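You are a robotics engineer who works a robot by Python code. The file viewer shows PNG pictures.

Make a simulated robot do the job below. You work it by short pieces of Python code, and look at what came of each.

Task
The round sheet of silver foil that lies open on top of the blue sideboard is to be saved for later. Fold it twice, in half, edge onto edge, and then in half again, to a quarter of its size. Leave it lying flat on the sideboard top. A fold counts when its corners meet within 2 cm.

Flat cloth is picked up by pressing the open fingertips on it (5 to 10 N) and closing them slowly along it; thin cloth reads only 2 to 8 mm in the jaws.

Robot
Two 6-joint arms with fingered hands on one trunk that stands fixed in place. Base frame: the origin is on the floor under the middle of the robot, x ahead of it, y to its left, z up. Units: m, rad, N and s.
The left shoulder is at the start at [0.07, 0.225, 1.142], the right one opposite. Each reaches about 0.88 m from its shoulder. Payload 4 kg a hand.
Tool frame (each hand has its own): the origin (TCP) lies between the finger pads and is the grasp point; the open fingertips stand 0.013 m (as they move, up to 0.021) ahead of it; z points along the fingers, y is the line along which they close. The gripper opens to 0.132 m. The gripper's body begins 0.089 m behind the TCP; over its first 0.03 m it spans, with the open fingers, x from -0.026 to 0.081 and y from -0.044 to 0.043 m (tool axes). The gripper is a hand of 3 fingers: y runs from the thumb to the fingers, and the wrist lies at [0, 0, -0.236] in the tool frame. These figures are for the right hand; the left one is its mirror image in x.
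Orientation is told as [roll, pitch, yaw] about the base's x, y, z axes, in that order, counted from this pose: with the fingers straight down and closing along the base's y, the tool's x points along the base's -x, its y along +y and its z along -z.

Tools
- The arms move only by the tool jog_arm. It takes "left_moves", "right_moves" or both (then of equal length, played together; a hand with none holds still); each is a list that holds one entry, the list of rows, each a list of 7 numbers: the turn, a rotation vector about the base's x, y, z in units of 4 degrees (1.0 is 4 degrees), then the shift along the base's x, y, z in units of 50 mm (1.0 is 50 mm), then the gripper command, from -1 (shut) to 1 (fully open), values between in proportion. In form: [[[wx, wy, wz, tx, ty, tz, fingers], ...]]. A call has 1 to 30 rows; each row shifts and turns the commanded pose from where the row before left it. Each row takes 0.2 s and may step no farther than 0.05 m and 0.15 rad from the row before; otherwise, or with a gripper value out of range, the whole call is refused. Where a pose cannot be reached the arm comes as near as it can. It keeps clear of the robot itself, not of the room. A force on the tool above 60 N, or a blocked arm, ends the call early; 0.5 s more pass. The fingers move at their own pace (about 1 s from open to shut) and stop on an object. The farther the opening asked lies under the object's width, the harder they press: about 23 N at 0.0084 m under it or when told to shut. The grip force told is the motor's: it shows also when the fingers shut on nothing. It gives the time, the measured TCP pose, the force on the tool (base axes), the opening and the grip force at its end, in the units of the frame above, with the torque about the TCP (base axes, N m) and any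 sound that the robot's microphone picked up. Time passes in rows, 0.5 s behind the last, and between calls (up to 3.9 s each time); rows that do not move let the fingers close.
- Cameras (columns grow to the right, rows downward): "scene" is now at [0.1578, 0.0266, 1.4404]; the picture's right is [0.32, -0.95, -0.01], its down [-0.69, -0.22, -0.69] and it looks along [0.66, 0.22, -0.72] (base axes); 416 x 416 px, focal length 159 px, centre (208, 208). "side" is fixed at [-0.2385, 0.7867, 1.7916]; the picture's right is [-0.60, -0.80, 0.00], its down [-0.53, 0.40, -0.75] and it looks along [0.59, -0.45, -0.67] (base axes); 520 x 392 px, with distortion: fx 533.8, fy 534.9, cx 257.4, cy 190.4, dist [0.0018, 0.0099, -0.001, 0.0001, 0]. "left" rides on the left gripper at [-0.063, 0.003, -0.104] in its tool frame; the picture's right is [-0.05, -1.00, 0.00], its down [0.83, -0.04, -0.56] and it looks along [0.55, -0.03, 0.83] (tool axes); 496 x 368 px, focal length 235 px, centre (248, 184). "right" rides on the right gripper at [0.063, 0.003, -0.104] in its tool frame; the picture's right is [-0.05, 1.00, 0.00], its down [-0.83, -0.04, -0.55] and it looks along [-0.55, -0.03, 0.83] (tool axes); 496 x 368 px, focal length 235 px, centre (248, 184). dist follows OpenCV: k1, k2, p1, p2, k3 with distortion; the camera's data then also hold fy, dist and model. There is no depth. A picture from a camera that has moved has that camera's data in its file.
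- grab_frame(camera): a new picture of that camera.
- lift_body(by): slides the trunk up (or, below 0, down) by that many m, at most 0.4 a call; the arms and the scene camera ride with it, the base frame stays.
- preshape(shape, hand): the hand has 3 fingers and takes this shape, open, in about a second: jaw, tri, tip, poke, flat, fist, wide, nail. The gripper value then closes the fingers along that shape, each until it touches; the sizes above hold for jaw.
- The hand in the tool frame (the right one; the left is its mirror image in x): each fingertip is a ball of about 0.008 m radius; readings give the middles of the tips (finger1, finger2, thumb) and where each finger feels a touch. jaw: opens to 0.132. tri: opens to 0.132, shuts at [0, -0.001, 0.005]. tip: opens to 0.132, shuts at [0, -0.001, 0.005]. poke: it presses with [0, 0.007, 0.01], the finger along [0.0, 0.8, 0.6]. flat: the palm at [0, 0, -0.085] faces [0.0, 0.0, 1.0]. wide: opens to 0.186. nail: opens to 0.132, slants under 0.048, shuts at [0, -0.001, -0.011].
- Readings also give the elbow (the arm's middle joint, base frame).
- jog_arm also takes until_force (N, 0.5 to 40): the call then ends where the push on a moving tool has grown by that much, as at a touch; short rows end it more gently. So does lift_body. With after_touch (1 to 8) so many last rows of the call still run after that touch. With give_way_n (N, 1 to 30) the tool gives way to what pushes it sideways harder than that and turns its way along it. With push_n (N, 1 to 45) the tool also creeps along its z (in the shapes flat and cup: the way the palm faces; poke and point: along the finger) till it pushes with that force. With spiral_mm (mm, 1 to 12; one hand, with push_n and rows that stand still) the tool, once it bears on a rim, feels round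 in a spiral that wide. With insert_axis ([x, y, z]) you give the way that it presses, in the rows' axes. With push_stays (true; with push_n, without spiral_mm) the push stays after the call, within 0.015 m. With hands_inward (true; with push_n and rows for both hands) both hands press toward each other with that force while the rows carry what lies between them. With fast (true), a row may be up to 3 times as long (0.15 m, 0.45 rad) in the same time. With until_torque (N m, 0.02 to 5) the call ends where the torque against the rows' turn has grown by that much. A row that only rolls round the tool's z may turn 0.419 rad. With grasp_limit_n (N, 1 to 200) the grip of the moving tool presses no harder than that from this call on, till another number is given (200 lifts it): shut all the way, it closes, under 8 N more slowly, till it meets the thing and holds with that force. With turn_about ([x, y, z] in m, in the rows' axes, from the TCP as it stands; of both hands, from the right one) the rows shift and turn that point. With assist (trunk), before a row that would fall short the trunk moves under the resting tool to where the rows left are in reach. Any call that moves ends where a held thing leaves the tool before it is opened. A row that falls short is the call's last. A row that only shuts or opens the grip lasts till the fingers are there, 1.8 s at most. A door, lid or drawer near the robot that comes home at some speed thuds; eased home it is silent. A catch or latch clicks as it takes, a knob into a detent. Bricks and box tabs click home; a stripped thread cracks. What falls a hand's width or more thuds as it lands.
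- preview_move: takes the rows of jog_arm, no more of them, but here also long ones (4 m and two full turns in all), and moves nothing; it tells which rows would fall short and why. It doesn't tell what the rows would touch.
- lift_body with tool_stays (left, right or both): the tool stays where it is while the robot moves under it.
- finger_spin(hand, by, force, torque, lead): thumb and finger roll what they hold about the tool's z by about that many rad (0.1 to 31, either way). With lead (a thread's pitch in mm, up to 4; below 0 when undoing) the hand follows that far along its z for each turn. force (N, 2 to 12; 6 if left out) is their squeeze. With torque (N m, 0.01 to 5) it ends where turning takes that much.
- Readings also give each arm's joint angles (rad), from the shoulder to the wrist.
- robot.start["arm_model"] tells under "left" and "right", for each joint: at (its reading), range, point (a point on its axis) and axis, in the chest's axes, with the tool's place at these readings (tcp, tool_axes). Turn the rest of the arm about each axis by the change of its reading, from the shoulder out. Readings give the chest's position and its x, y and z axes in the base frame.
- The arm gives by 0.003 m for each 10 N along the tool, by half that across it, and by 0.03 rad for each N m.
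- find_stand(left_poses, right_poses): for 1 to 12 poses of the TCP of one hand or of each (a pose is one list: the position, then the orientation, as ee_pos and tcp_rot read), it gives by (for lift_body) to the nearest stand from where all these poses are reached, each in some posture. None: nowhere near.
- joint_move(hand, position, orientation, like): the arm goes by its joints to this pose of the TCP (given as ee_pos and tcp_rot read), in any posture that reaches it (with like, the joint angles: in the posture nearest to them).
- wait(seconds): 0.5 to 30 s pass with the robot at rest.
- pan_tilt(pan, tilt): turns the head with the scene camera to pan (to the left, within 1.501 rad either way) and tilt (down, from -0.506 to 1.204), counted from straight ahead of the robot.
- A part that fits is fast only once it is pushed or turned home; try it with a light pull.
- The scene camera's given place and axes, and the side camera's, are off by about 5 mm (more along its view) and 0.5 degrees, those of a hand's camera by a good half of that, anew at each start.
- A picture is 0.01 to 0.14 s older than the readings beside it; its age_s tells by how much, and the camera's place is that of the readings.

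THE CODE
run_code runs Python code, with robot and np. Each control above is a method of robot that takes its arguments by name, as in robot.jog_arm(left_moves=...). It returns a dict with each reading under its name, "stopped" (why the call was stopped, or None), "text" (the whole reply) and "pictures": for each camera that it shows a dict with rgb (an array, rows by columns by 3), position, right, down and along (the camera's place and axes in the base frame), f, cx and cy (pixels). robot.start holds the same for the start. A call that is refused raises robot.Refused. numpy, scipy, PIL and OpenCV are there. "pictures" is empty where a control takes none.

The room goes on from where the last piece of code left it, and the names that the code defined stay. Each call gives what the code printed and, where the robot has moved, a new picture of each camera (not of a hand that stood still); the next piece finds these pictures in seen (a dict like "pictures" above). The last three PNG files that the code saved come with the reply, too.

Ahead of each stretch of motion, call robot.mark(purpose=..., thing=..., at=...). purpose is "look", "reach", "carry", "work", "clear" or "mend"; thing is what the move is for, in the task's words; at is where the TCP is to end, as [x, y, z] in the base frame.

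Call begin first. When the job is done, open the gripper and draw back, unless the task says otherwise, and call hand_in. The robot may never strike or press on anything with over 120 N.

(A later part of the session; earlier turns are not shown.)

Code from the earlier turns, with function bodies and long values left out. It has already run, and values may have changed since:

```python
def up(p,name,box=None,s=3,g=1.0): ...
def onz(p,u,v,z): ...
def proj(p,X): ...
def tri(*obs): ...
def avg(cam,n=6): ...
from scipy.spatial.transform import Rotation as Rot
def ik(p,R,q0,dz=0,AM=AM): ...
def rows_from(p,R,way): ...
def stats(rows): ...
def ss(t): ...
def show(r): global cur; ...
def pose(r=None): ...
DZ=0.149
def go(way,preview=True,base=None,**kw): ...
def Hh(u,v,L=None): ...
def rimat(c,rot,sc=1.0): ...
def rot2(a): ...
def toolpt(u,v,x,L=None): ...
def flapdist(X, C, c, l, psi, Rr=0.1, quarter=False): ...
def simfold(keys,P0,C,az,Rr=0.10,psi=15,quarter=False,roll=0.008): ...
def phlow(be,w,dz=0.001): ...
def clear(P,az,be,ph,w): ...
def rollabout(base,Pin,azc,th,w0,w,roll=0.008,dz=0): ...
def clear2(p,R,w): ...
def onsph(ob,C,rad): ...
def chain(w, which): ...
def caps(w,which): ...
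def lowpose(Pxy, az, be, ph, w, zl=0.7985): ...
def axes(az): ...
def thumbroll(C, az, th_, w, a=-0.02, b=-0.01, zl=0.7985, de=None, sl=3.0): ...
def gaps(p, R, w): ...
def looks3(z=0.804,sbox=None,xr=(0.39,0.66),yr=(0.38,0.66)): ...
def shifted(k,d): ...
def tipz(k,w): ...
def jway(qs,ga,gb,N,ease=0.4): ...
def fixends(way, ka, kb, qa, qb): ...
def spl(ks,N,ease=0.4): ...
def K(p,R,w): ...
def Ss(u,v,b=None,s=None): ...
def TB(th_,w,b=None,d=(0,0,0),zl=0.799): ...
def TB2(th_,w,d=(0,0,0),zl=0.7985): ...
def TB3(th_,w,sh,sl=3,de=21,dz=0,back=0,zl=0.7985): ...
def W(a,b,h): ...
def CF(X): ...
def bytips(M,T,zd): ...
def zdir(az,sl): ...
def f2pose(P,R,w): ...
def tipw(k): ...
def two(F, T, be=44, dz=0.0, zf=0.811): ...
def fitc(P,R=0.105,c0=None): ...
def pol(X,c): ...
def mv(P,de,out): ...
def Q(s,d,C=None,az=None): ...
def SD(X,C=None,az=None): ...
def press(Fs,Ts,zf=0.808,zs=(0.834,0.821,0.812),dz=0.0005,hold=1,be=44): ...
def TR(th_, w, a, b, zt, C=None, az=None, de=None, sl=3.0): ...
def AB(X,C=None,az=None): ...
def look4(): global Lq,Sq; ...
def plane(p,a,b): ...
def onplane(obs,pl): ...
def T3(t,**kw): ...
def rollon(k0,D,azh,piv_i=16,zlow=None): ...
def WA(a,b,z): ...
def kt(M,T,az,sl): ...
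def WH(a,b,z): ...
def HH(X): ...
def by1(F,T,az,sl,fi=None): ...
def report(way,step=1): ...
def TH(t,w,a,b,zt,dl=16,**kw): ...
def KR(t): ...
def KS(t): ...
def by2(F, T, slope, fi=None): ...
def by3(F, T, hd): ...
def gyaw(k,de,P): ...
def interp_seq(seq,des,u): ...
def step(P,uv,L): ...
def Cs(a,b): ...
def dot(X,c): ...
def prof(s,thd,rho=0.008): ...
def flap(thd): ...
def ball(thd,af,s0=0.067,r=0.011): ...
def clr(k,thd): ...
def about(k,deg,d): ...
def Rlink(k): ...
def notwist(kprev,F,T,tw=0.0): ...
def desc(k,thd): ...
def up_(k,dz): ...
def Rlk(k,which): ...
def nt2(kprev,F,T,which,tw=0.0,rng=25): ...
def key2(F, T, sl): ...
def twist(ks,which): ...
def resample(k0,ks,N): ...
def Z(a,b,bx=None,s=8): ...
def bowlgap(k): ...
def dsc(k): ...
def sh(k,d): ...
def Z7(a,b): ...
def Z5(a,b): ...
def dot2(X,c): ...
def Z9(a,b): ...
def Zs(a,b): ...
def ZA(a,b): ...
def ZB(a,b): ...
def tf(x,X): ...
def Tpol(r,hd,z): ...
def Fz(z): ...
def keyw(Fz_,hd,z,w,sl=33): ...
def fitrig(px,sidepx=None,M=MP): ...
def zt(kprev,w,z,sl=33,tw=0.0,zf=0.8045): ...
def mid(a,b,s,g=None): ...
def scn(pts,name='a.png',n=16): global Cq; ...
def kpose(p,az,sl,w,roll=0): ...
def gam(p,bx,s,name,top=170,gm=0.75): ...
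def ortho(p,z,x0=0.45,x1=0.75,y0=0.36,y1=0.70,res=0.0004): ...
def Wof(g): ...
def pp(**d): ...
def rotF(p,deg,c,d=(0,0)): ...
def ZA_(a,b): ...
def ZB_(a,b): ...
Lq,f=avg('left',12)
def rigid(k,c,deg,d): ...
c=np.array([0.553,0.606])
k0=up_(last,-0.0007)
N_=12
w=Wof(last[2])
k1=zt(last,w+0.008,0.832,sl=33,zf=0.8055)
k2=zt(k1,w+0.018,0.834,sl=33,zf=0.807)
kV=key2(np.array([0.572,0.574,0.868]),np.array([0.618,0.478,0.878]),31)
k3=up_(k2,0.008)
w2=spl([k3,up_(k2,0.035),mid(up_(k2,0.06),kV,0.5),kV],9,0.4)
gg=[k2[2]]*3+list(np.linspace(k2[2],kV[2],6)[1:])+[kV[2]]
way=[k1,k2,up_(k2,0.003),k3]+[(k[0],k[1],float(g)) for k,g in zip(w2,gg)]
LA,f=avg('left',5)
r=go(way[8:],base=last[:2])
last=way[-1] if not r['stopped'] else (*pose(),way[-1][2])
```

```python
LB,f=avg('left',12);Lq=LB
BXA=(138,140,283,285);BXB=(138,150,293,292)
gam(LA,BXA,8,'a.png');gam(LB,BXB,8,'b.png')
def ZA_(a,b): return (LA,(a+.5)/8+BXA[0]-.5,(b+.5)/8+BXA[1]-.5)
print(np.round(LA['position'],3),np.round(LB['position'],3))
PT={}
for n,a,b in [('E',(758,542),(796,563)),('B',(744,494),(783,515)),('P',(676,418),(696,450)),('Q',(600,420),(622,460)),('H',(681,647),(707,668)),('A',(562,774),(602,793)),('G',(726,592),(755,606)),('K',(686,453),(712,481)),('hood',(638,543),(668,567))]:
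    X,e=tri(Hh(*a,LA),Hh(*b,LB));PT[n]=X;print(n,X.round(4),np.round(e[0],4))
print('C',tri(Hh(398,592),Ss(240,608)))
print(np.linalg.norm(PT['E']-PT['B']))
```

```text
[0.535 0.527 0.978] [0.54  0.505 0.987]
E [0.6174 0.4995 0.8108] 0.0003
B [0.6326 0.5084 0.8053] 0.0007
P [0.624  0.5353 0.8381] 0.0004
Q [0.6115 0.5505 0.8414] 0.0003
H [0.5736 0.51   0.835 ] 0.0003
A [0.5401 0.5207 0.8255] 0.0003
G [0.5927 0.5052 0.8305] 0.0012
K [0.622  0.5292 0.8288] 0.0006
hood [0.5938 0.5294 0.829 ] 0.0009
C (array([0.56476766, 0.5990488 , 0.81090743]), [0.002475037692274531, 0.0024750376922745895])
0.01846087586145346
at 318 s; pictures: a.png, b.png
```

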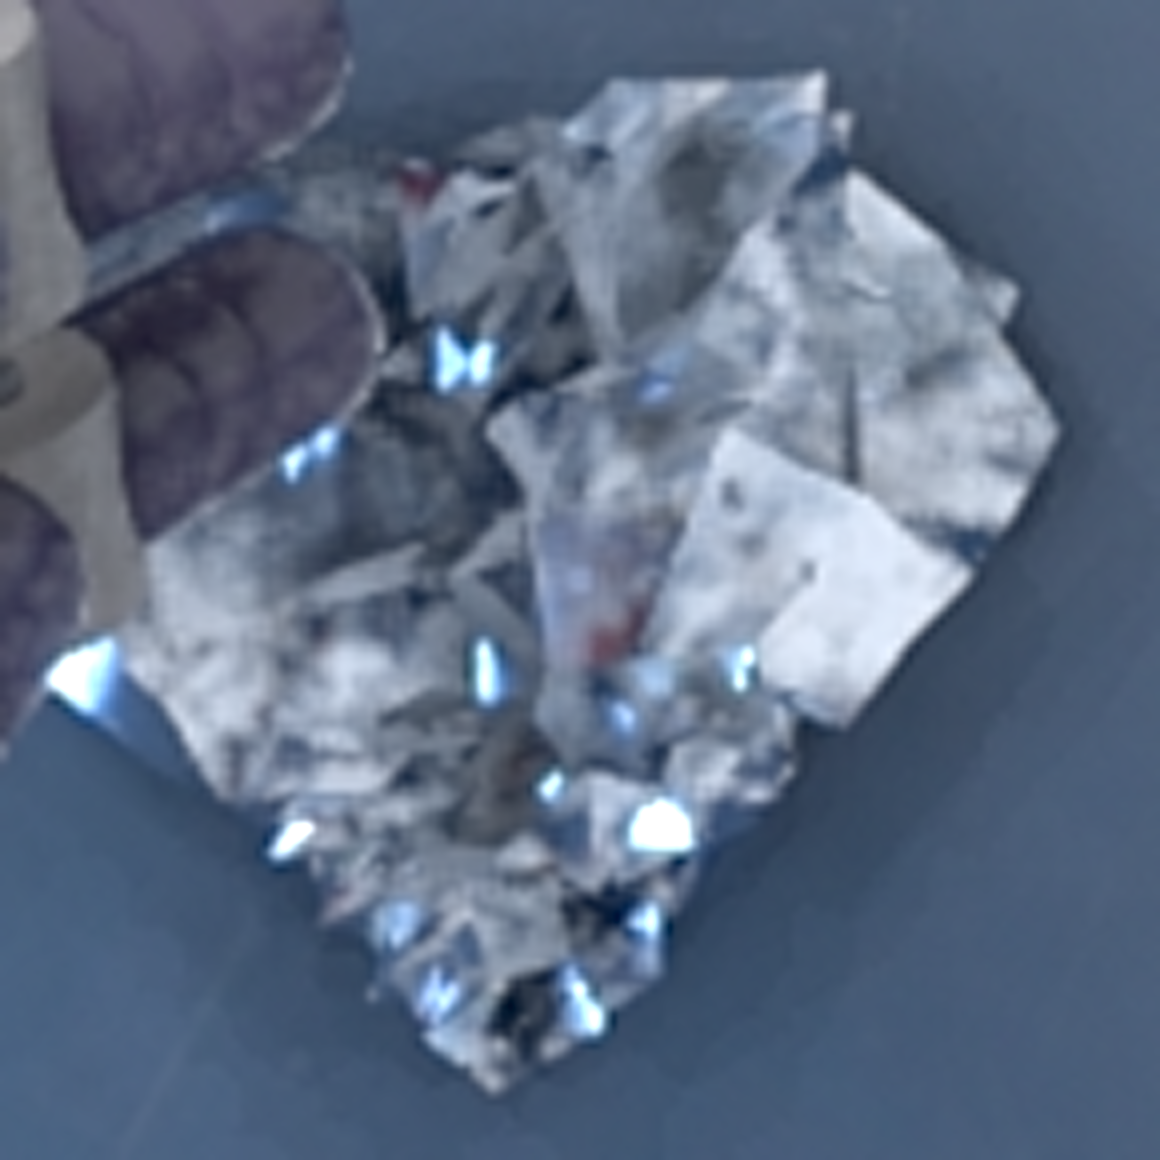

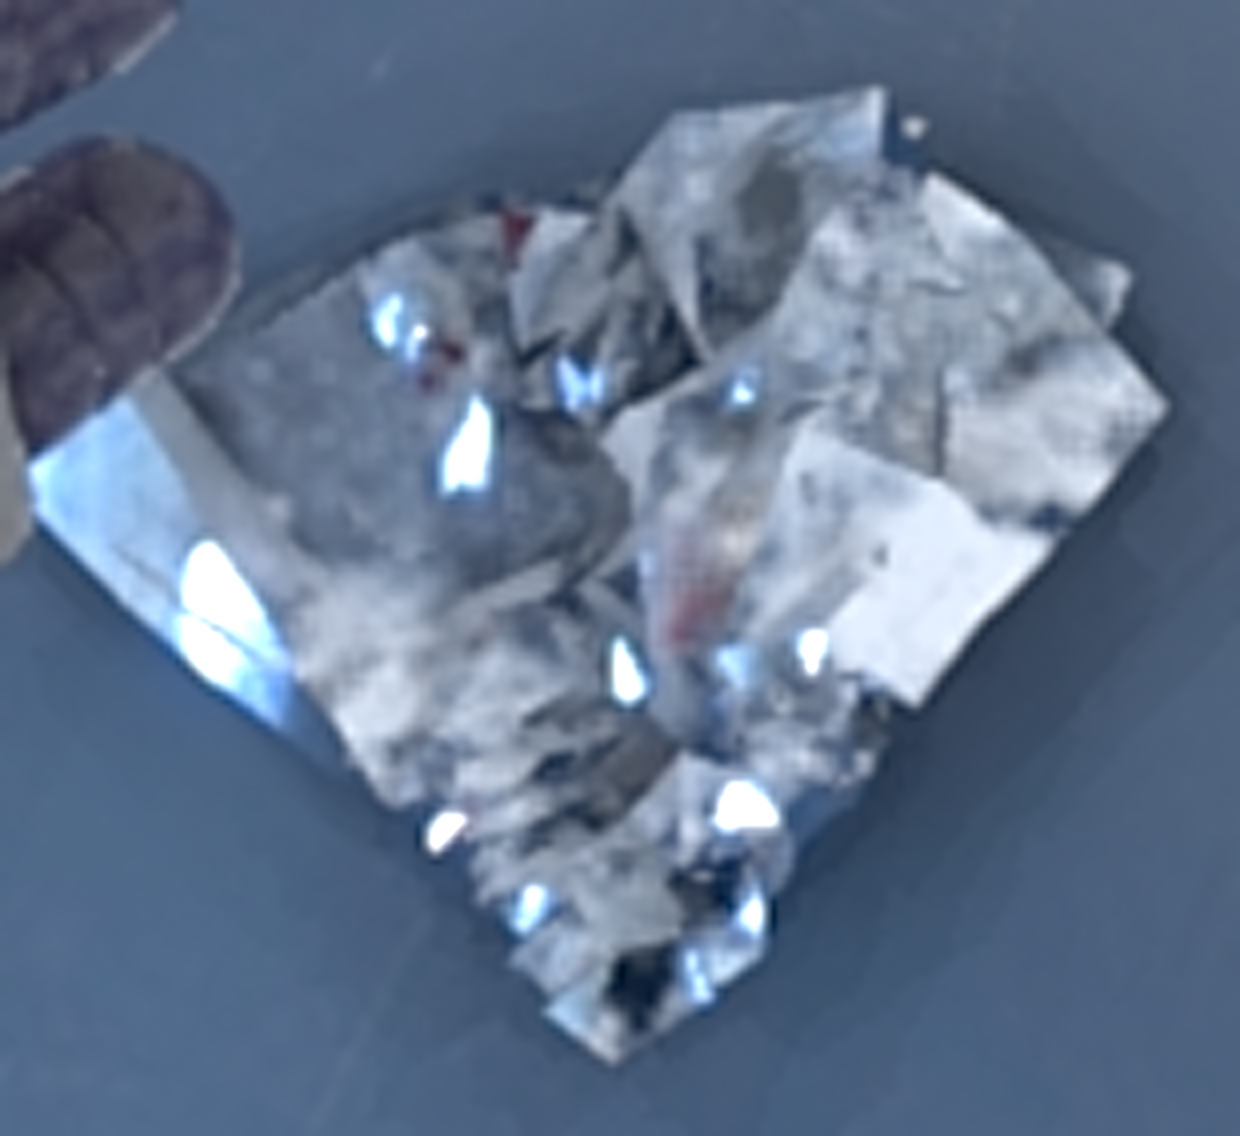

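```python
print([onz(*ZB_(*p),0.808).round(3).tolist() for p in [(250,420),(175,365),(360,265),(30,470),(150,370),(300,560),(500,210)]])
def ZB_(a,b): return (LB,(a+.5)/8+BXB[0]-.5,(b+.5)/8+BXB[1]-.5)
Fd=np.array([0.5755,0.583]);Td=np.array([0.6145,0.5165])
kA=key2(np.r_[Fd,0.815],np.r_[Td,0.824],34);kB=key2(np.r_[Fd,0.8045],np.r_[Td,0.8042],34);kB=(kB[0],kB[1],kA[2])
dsc(kA);dsc(kB)
w2=spl([last,up_(kA,0.036),up_(kA,0.016)],7,0.3)
gg=list(np.linspace(last[2],kA[2],6)[1:])+[kA[2]]*2
way=[(k[0],k[1],float(g)) for k,g in zip(w2,gg)]+[up_(kA,0.01),up_(kA,0.005),kA]+[mid(kA,kB,s) for s in (0.25,0.5,0.72,0.9,1.0)]
robot.mark(purpose='work',thing='silver foil: clamp both corners, finger by the crease',at=kB[0].tolist())
r=go(way,base=last[:2],grasp_limit_n=200);last=way[-1] if not r['stopped'] else (*pose(),way[-1][2])
look4();pp(**{k:PT[k] for k in 'EBPA'})
```

```text
[[0.579, 0.584, 0.808], [0.581, 0.594, 0.808], [0.598, 0.583, 0.808], [0.565, 0.6, 0.808], [0.579, 0.596, 0.808], [0.568, 0.571, 0.808], [0.61, 0.573, 0.808]]
[[0.588, 0.589, 0.835], [0.575, 0.583, 0.815], [0.614, 0.516, 0.824]] w 0.06 az 27 sl 34 tkn [0.605 0.5   0.835] fkn [0.555 0.586 0.827] [ 1.63  0.65  0.    1.45 -0.19  0.83  1.56] 0.0 0.048
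[[0.589, 0.587, 0.824], [0.575, 0.583, 0.805], [0.615, 0.516, 0.804]] w 0.06 az 31 sl 34 tkn [0.605 0.499 0.814] fkn [0.556 0.585 0.818] [ 1.57  0.58  0.    1.4  -0.04  0.83  1.42] 0.0 0.051
stopped: None
time 321.3; ee_pos [0.5957, 0.547, 0.8168]; tcp_rot [0.212, -0.971, 0.276]; wrist_force [1.0, 0.9, 12.0]; torque [-0.37, -0.31, 0.01]; width 0.0583; grasp_force 0.1; fingertips [[-0.0123, 0.0367, 0.0059], [0.0117, 0.0375, 0.0055], [0.0004, -0.0378, 0.004]]; joint angles [1.574, 0.585, 0.0, 1.408, -0.065, 0.836, 1.45]; chest position [0.0239, -0.0015, 1.292]
tips [[0.5907, 0.5842, 0.8281], [0.577, 0.581, 0.8086], [0.6147, 0.5149, 0.8098]]
  > left_touch: [-, -, [0.0053, -0.0418, 0.0133]]
  > left joints allow a turn about the tool's z of: [4.363, -1.571]
{'E': [976.0, 495.0], 'B': [949.0, 428.0], 'P': [827.0, 308.0], 'A': [673.0, 850.0]}
at 321 s; pictures: scene, left, side, b.png, c.png
```

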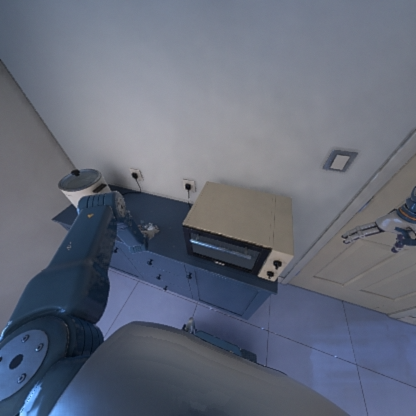

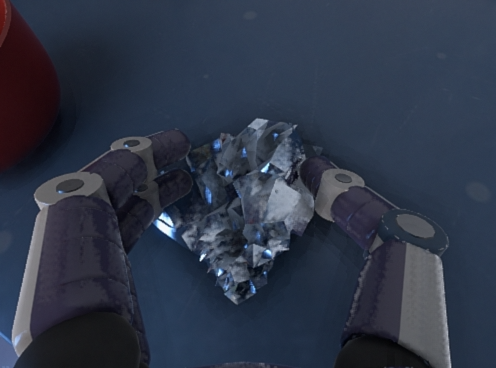

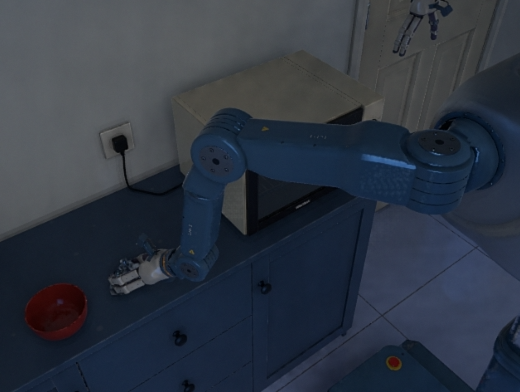

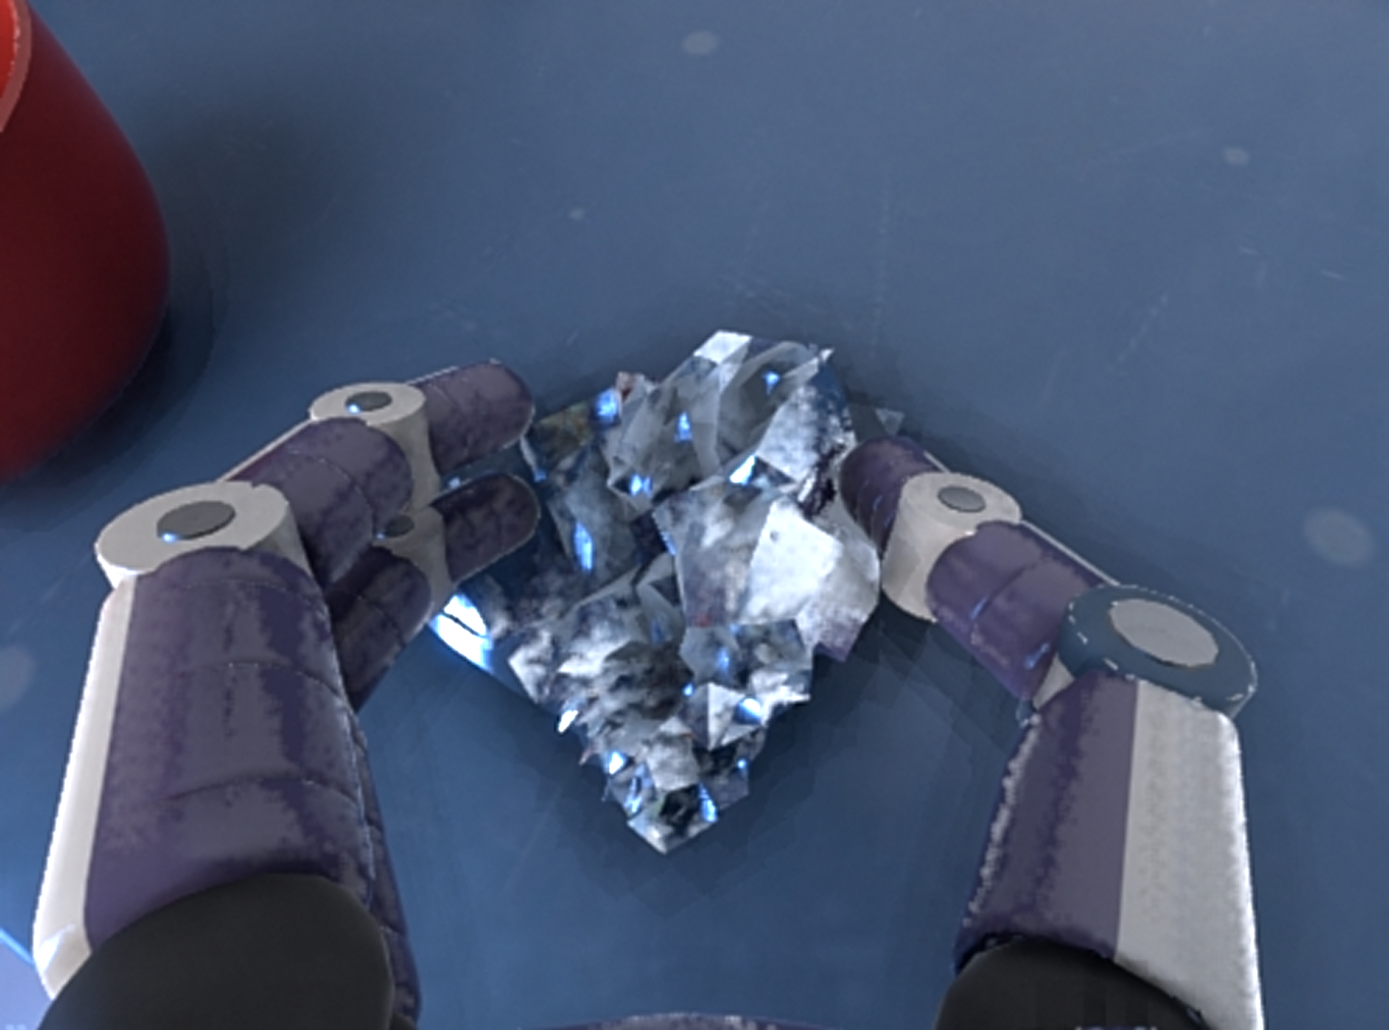

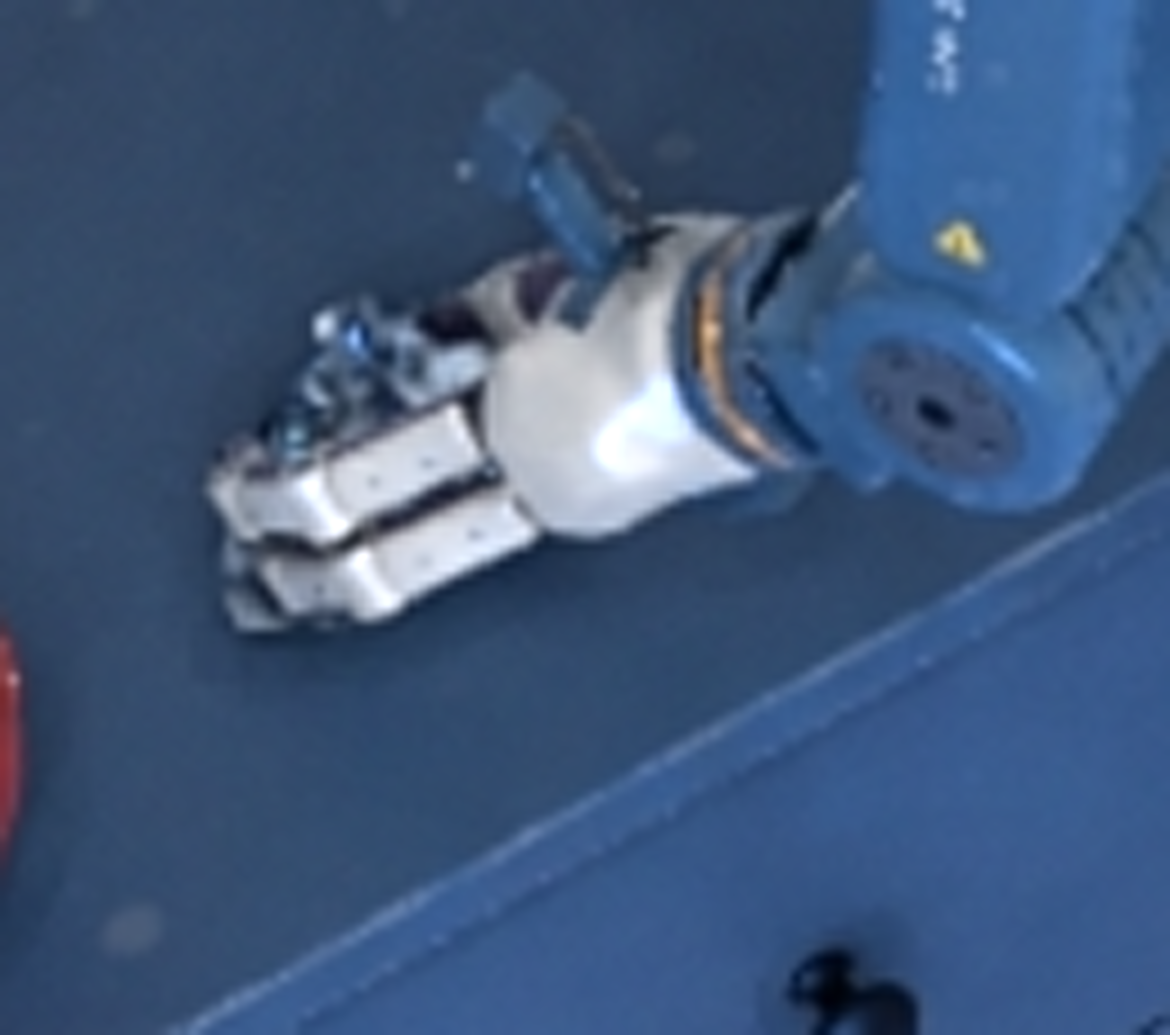

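```python
Lq,f=avg('left',12)
BX=(250,105,360,245);gam(Lq,BX,8,'b.png',top=150)
for z in (0.802,0.81,0.82): print(z,[onz(*Hh(*p),z).round(3).tolist() for p in [(903,413),(895,436),(855,405),(833,350),(845,660),(665,854)]])
print((proj(Lq,[(0.6147,0.5149,0.801),(0.6147,0.5149,0.81)])+.5)*2.8)
```

```text
0.802 [[0.634, 0.518, 0.802], [0.628, 0.517, 0.802], [0.632, 0.528, 0.802], [0.643, 0.538, 0.802], [0.58, 0.509, 0.802], [0.536, 0.523, 0.802]]
0.81 [[0.629, 0.518, 0.81], [0.623, 0.517, 0.81], [0.627, 0.527, 0.81], [0.637, 0.536, 0.81], [0.578, 0.509, 0.81], [0.537, 0.522, 0.81]]
0.82 [[0.622, 0.517, 0.82], [0.617, 0.517, 0.82], [0.62, 0.526, 0.82], [0.63, 0.534, 0.82], [0.576, 0.509, 0.82], [0.538, 0.522, 0.82]]
[[882.34822743 495.72764358]
 [890.96630789 476.43844361]]
at 321 s; pictures: b.png
```

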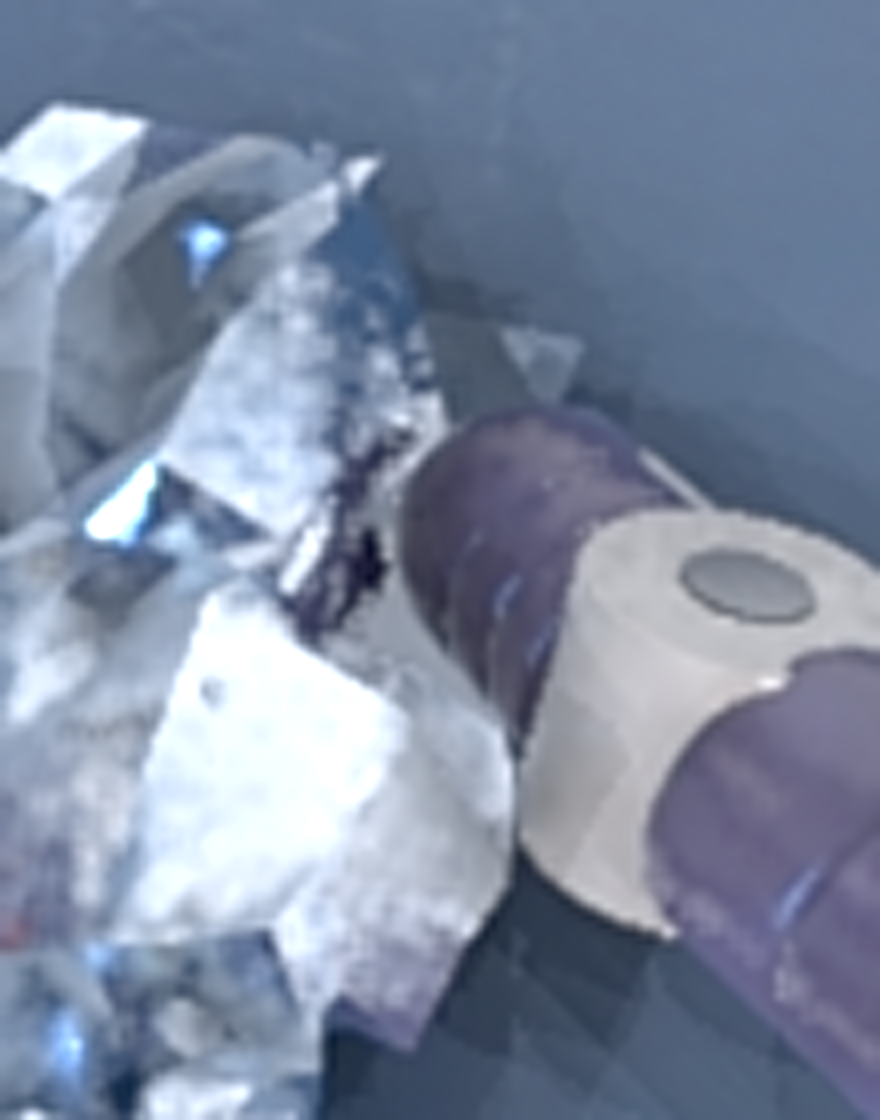

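```python
Fc=(0.5762,0.582);w=Wof(last[2]);ks=[last]
for z in (0.807,0.811,0.815,0.8165):
    k=zt(ks[-1],w,z,sl=34,zf=0.8042);ks.append((k[0],k[1],last[2]))
way=ks[1:]
k=zt(ks[-1],w-0.0048,0.8165,sl=34,zf=0.8042,tw=2.0);way+=[mid(ks[-1],k,0.5),k,k]
dsc(way[-1])
robot.mark(purpose='work',thing='silver foil: clamp both corners',at=way[-1][0].tolist())
r=go(way,base=last[:2],grasp_limit_n=4);last=way[-1] if not r['stopped'] else (*pose(),way[-1][2])
look4();gam(Lq,BX,8,'a.png',top=150);pp(**{k:PT[k] for k in 'EBPA'})
```

```text
[[0.588, 0.589, 0.824], [0.576, 0.582, 0.804], [0.617, 0.523, 0.816]] w 0.055 az 29 sl 34 tkn [0.609 0.506 0.827] fkn [0.555 0.585 0.815] [ 1.59  0.62  0.    1.41 -0.13  0.82  1.63] 0.0 0.047
stopped: None
time 323.1; ee_pos [0.5942, 0.5512, 0.8224]; tcp_rot [-0.037, -0.988, 0.553]; wrist_force [-0.7, 0.9, 10.8]; torque [0.36, 0.17, 0.01]; width 0.0546; grasp_force 0.0; fingertips [[-0.0122, 0.0347, 0.0057], [0.0124, 0.0359, 0.0053], [0.0004, -0.0358, 0.0039]]; joint angles [1.588, 0.614, 0.0, 1.412, -0.122, 0.831, 1.62]; chest position [0.0235, -0.0015, 1.2918]
tips [[0.5868, 0.5871, 0.8287], [0.5744, 0.5809, 0.8084], [0.6147, 0.5216, 0.8206]]
  > left_touch: [-, [0.0166, 0.0366, 0.0141], -]
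  > left joints allow a turn about the tool's z of: [4.538, -1.222]
{'E': [970.0, 553.0], 'B': [947.0, 485.0], 'P': [865.0, 365.0], 'A': [679.0, 874.0]}
at 323 s; pictures: scene, left, side, b.png, c.png, a.png
```

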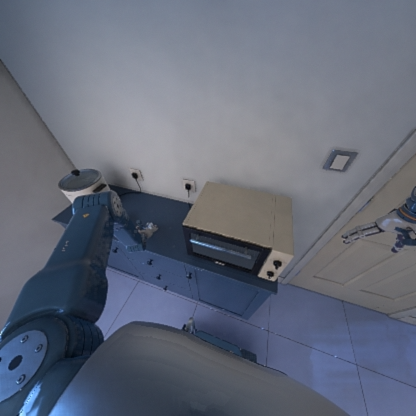

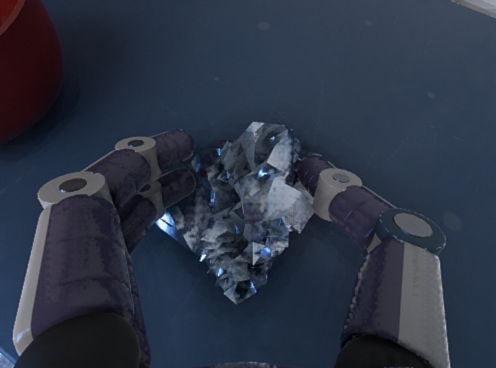

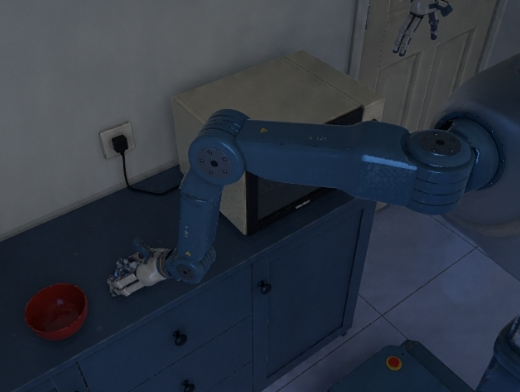

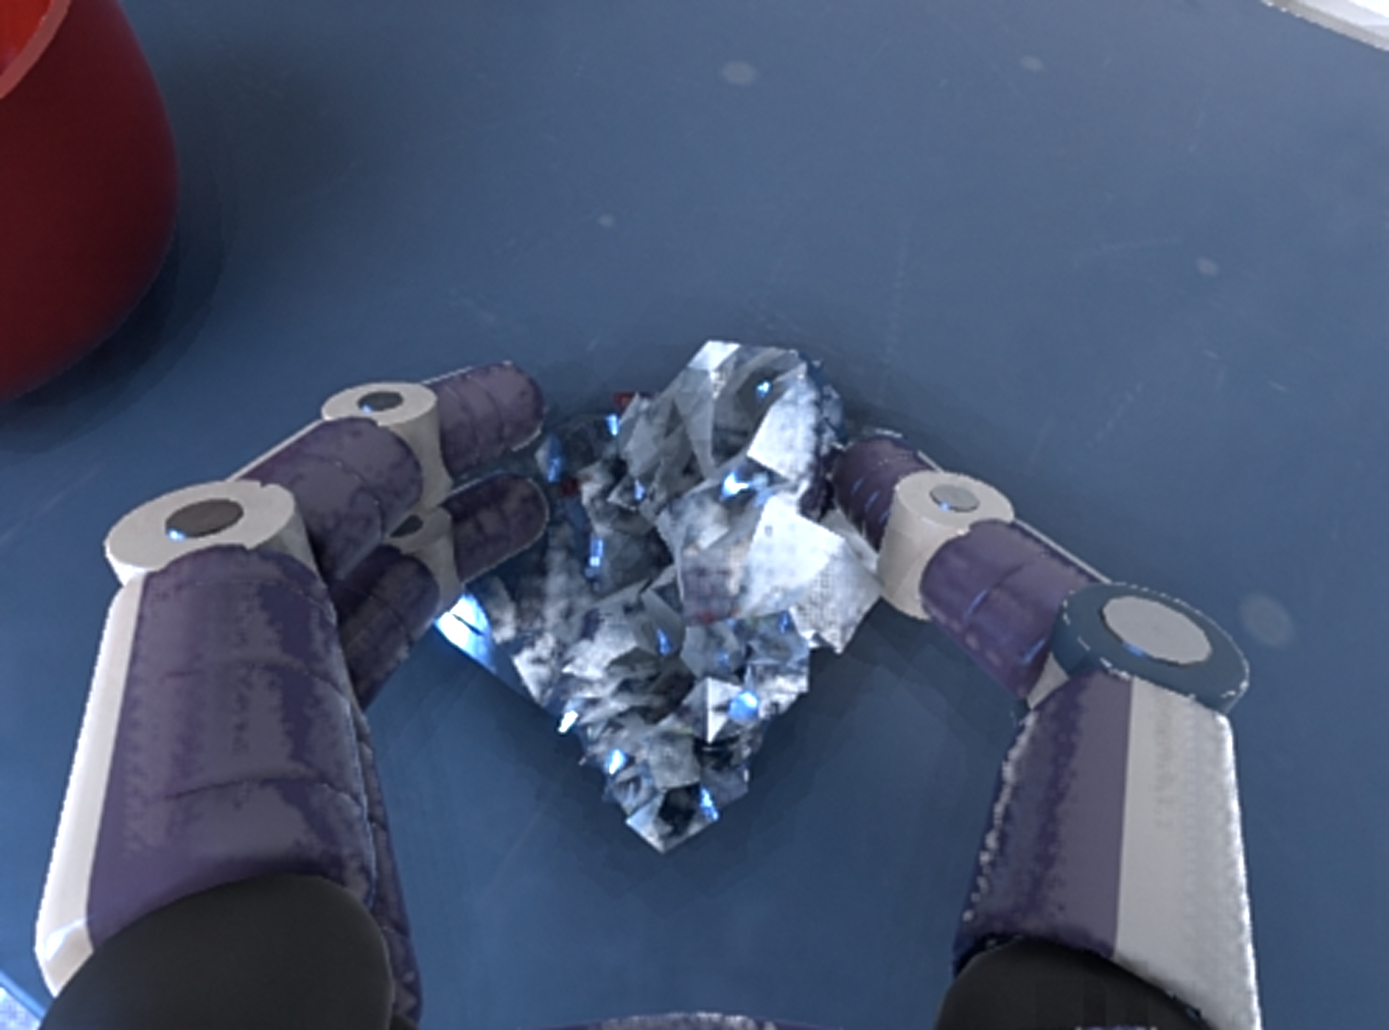

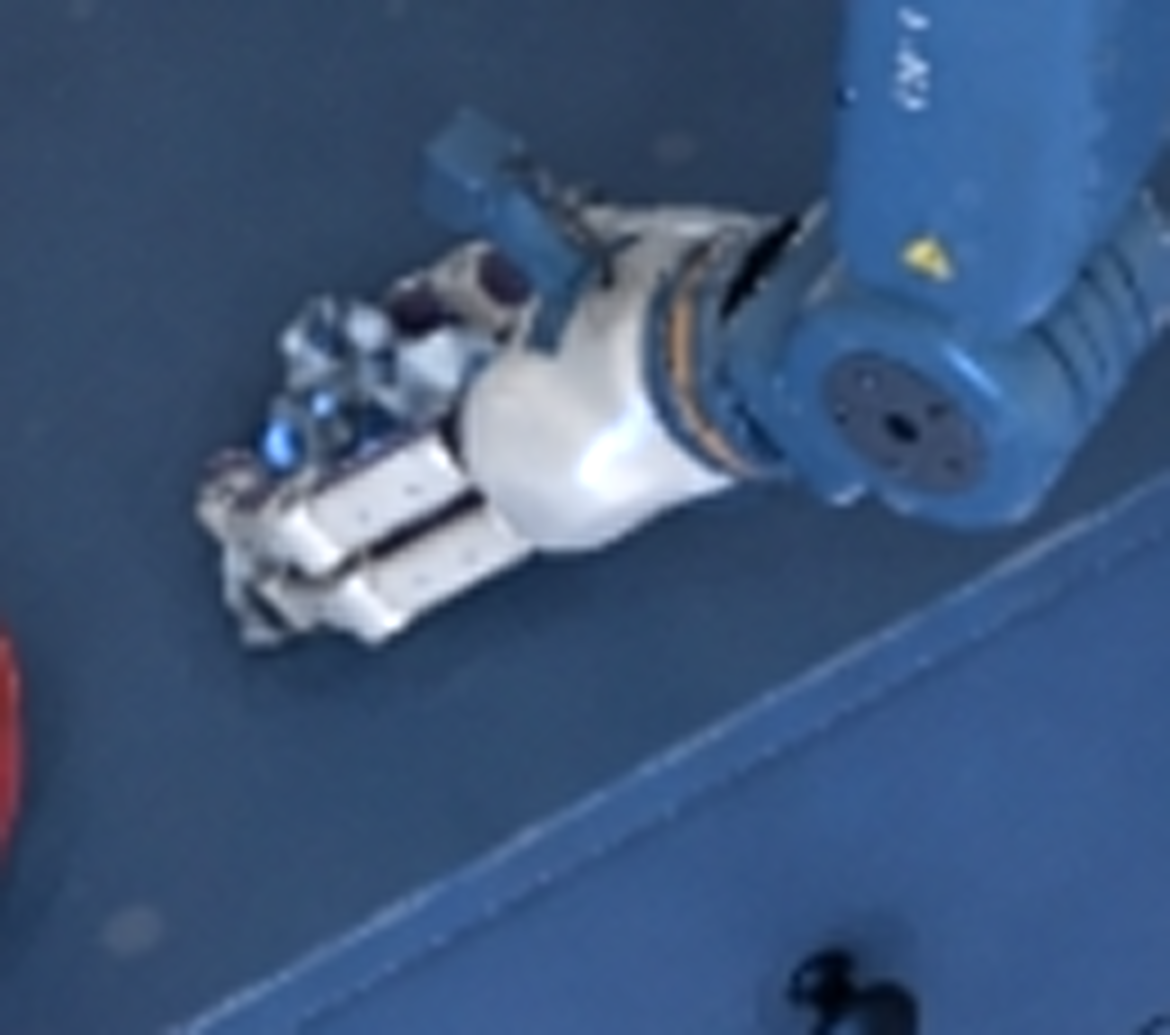

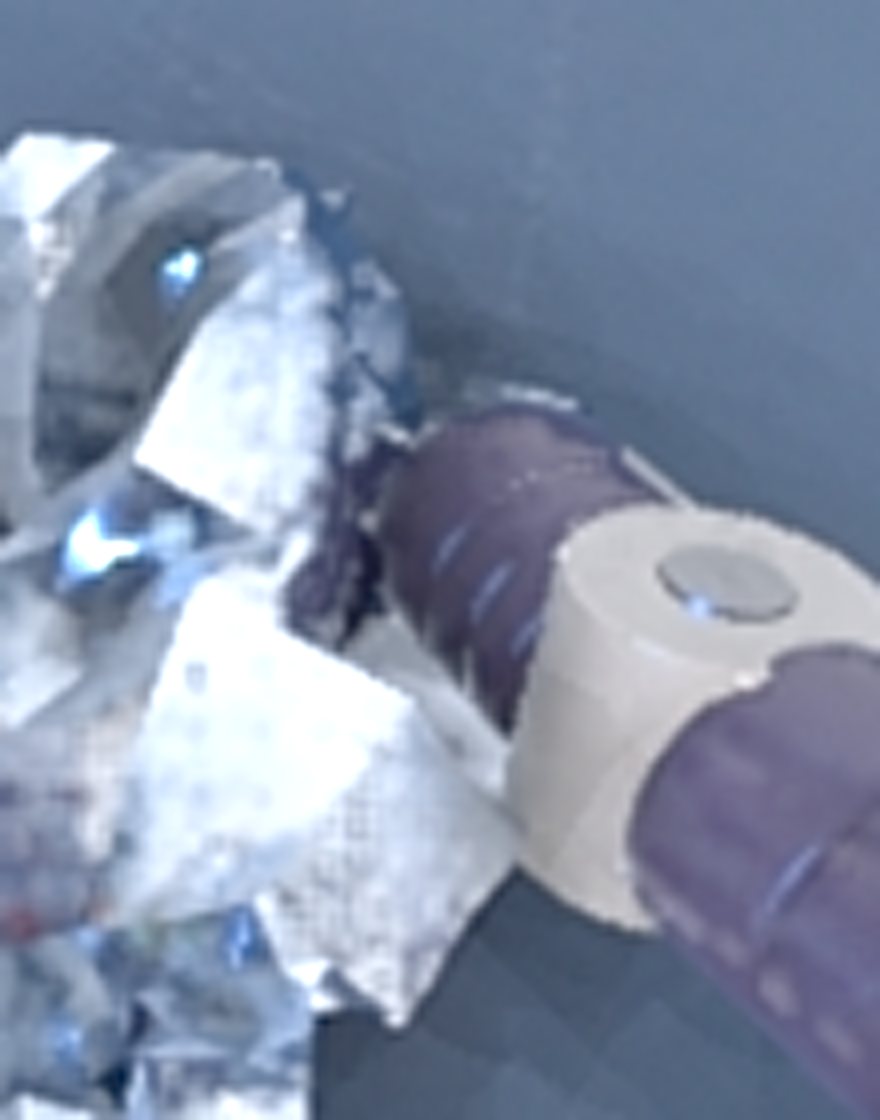

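```python
def plate(xy,z,az,w=0.03,sl=30,roll=-90):
    # backs of the two fingers down; xy: middle between the two last knuckles; z: their underside
    k=kpose((0,0,0),az,sl,w,roll);c_=chain(w,'f2')[1];m=np.array([0,c_[1],c_[2]])
    return (np.r_[xy,z+c_[3]]-k[1]@m,k[1],k[2])
def dpl(k):
    w=Wof(k[2]);q,e=ik(k[0],k[1],np.array([1.6,0.5,0,1.3,0.5,0.8,2.8]),DZ)
    for f_ in ('f1','f2'):
        c_=chain(w,f_);X=k[0]+c_[:,:3]@k[1].T;X[:,2]-=c_[:,3];print(f_,X.round(3).tolist())
    print(q.round(2),round(e,4),gaps(k[0],k[1],w),bowlgap(k))
for az in (52,56,60): dpl(plate((0.603,0.535),0.803,az))
print(robot.start['text'][:0], cur['left_elbow'])
```

```text
f1 [[0.607, 0.56, 0.809], [0.594, 0.542, 0.803], [0.574, 0.517, 0.808], [0.55, 0.487, 0.854]]
f2 [[0.626, 0.545, 0.809], [0.612, 0.528, 0.803], [0.592, 0.502, 0.808], [0.569, 0.472, 0.854]]
[1.58 0.4  0.   1.29 0.61 0.82 2.97] 0.0 ([0.003, 0.003, 0.095, 0.046, 0.053, 0.074], 0.083) 0.09
f1 [[0.606, 0.56, 0.809], [0.593, 0.542, 0.803], [0.575, 0.515, 0.808], [0.553, 0.483, 0.854]]
f2 [[0.626, 0.547, 0.809], [0.613, 0.528, 0.803], [0.595, 0.501, 0.808], [0.573, 0.47, 0.854]]
[1.57 0.38 0.   1.26 0.73 0.81 2.93] 0.0 ([0.003, 0.003, 0.095, 0.046, 0.053, 0.074], 0.074) 0.089
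f1 [[0.604, 0.561, 0.809], [0.593, 0.541, 0.803], [0.576, 0.513, 0.808], [0.557, 0.48, 0.854]]
f2 [[0.625, 0.549, 0.809], [0.613, 0.529, 0.803], [0.597, 0.501, 0.808], [0.578, 0.468, 0.854]]
[1.56 0.35 0.   1.22 0.86 0.81 2.88] 0.0 ([0.003, 0.003, 0.095, 0.046, 0.053, 0.074], 0.067) 0.088
 [0.3336, 0.4106, 1.2665]
at 323 s; pictures: none, as the robot has not moved
```

```python
w=Wof(last[2])
k1=zt(last,w+0.007,0.819,sl=34,zf=0.8055);k2=zt(k1,w+0.015,0.822,sl=34,zf=0.8075)
k3=up_(k2,0.008);k4=up_(k2,0.058)
kQ=plate((0.603,0.533),0.862,56,roll=-88)
w1=[k1,k2,up_(k2,0.003),k3]+[up_(k2,z) for z in (0.016,0.028,0.041,0.052,0.058)]
w2=spl([k4,up_(mid(k4,kQ,0.3),0.018),up_(mid(k4,kQ,0.7),0.016),kQ],15,0.3)
gg=[k2[2]]+list(np.linspace(k2[2],kQ[2],11)[1:])+[kQ[2]]*4
w2=[(k[0],k[1],float(g)) for k,g in zip(w2,gg)]
for k in w2[::2]: print(gaps(k[0],k[1],Wof(k[2])),bowlgap(k))
rows=rows_from(*last[:2],w1+w2);print(stats(rows),robot.preview_move(left_moves=[rows])['text'][:100])
robot.mark(purpose='reach',thing='silver foil: its ridge, with the backs of the fingers',at=kQ[0].tolist())
r=go(w1,base=last[:2],grasp_limit_n=200);assert not r['stopped'];last=w1[-1]
LA,f=avg('left',5)
r=go(w2,base=last[:2]);last=w2[-1] if not r['stopped'] else (*pose(),w2[-1][2])
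look4();LB=Lq;up(LA,'a.png',s=2.8,g=1.6)
```

```text
([0.079, 0.059, 0.112, 0.106, 0.171, 0.127], 0.187) 0.055
([0.084, 0.064, 0.127, 0.106, 0.171, 0.13], 0.174) 0.059
([0.088, 0.069, 0.142, 0.105, 0.169, 0.133], 0.155) 0.065
([0.087, 0.071, 0.152, 0.104, 0.16, 0.134], 0.132) 0.073
([0.082, 0.07, 0.158, 0.102, 0.148, 0.134], 0.109) 0.079
([0.076, 0.068, 0.158, 0.101, 0.135, 0.133], 0.09) 0.084
([0.068, 0.064, 0.157, 0.102, 0.123, 0.133], 0.077) 0.087
([0.062, 0.062, 0.154, 0.104, 0.114, 0.133], 0.072) 0.091
n 24 max turn 0.144 max step 0.0130 every row is in reach
left fingertips at the last pose, as now bent (base frame): [[0.602, 0.552, 0.
stopped: None
time 325.4; ee_pos [0.5918, 0.5446, 0.8801]; tcp_rot [-0.096, -0.975, 0.456]; wrist_force [0.1, -0.6, 0.1]; torque [0.05, -0.02, 0.0]; width 0.0692; grasp_force 0.1; fingertips [[-0.012, 0.0434, 0.0045], [0.012, 0.0427, 0.0051], [0.0003, -0.0441, 0.004]]; joint angles [1.843, 0.827, 0.0, 1.599, -0.394, 0.768, 1.497]; chest position [0.0252, 0.0002, 1.2913]
tips [[0.5854, 0.5891, 0.8852], [0.5741, 0.5827, 0.865], [0.611, 0.5047, 0.88]]
  > left joints allow a turn about the tool's z of: [4.538, -1.396]
stopped: None
time 329.1; ee_pos [0.6195, 0.5567, 0.8975]; tcp_rot [-1.049, -0.024, 2.534]; wrist_force [-0.3, 0.0, -0.3]; torque [-0.02, 0.01, 0.02]; width 0.0303; grasp_force 0.2; fingertips [[-0.0114, 0.023, 0.0056], [0.0117, 0.0239, 0.005], [0.0001, -0.0245, 0.0043]]; joint angles [1.766, 0.426, 0.0, 1.449, 0.705, 0.862, 2.84]; chest position [0.0252, 0.0002, 1.2913]
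tips [[0.6059, 0.5581, 0.875], [0.6243, 0.5441, 0.874], [0.6291, 0.5695, 0.9166]]
  > left joints allow a turn about the tool's z of: [5.76, -0.175]
at 329 s; pictures: scene, left, side, b.png, c.png, a.png
```

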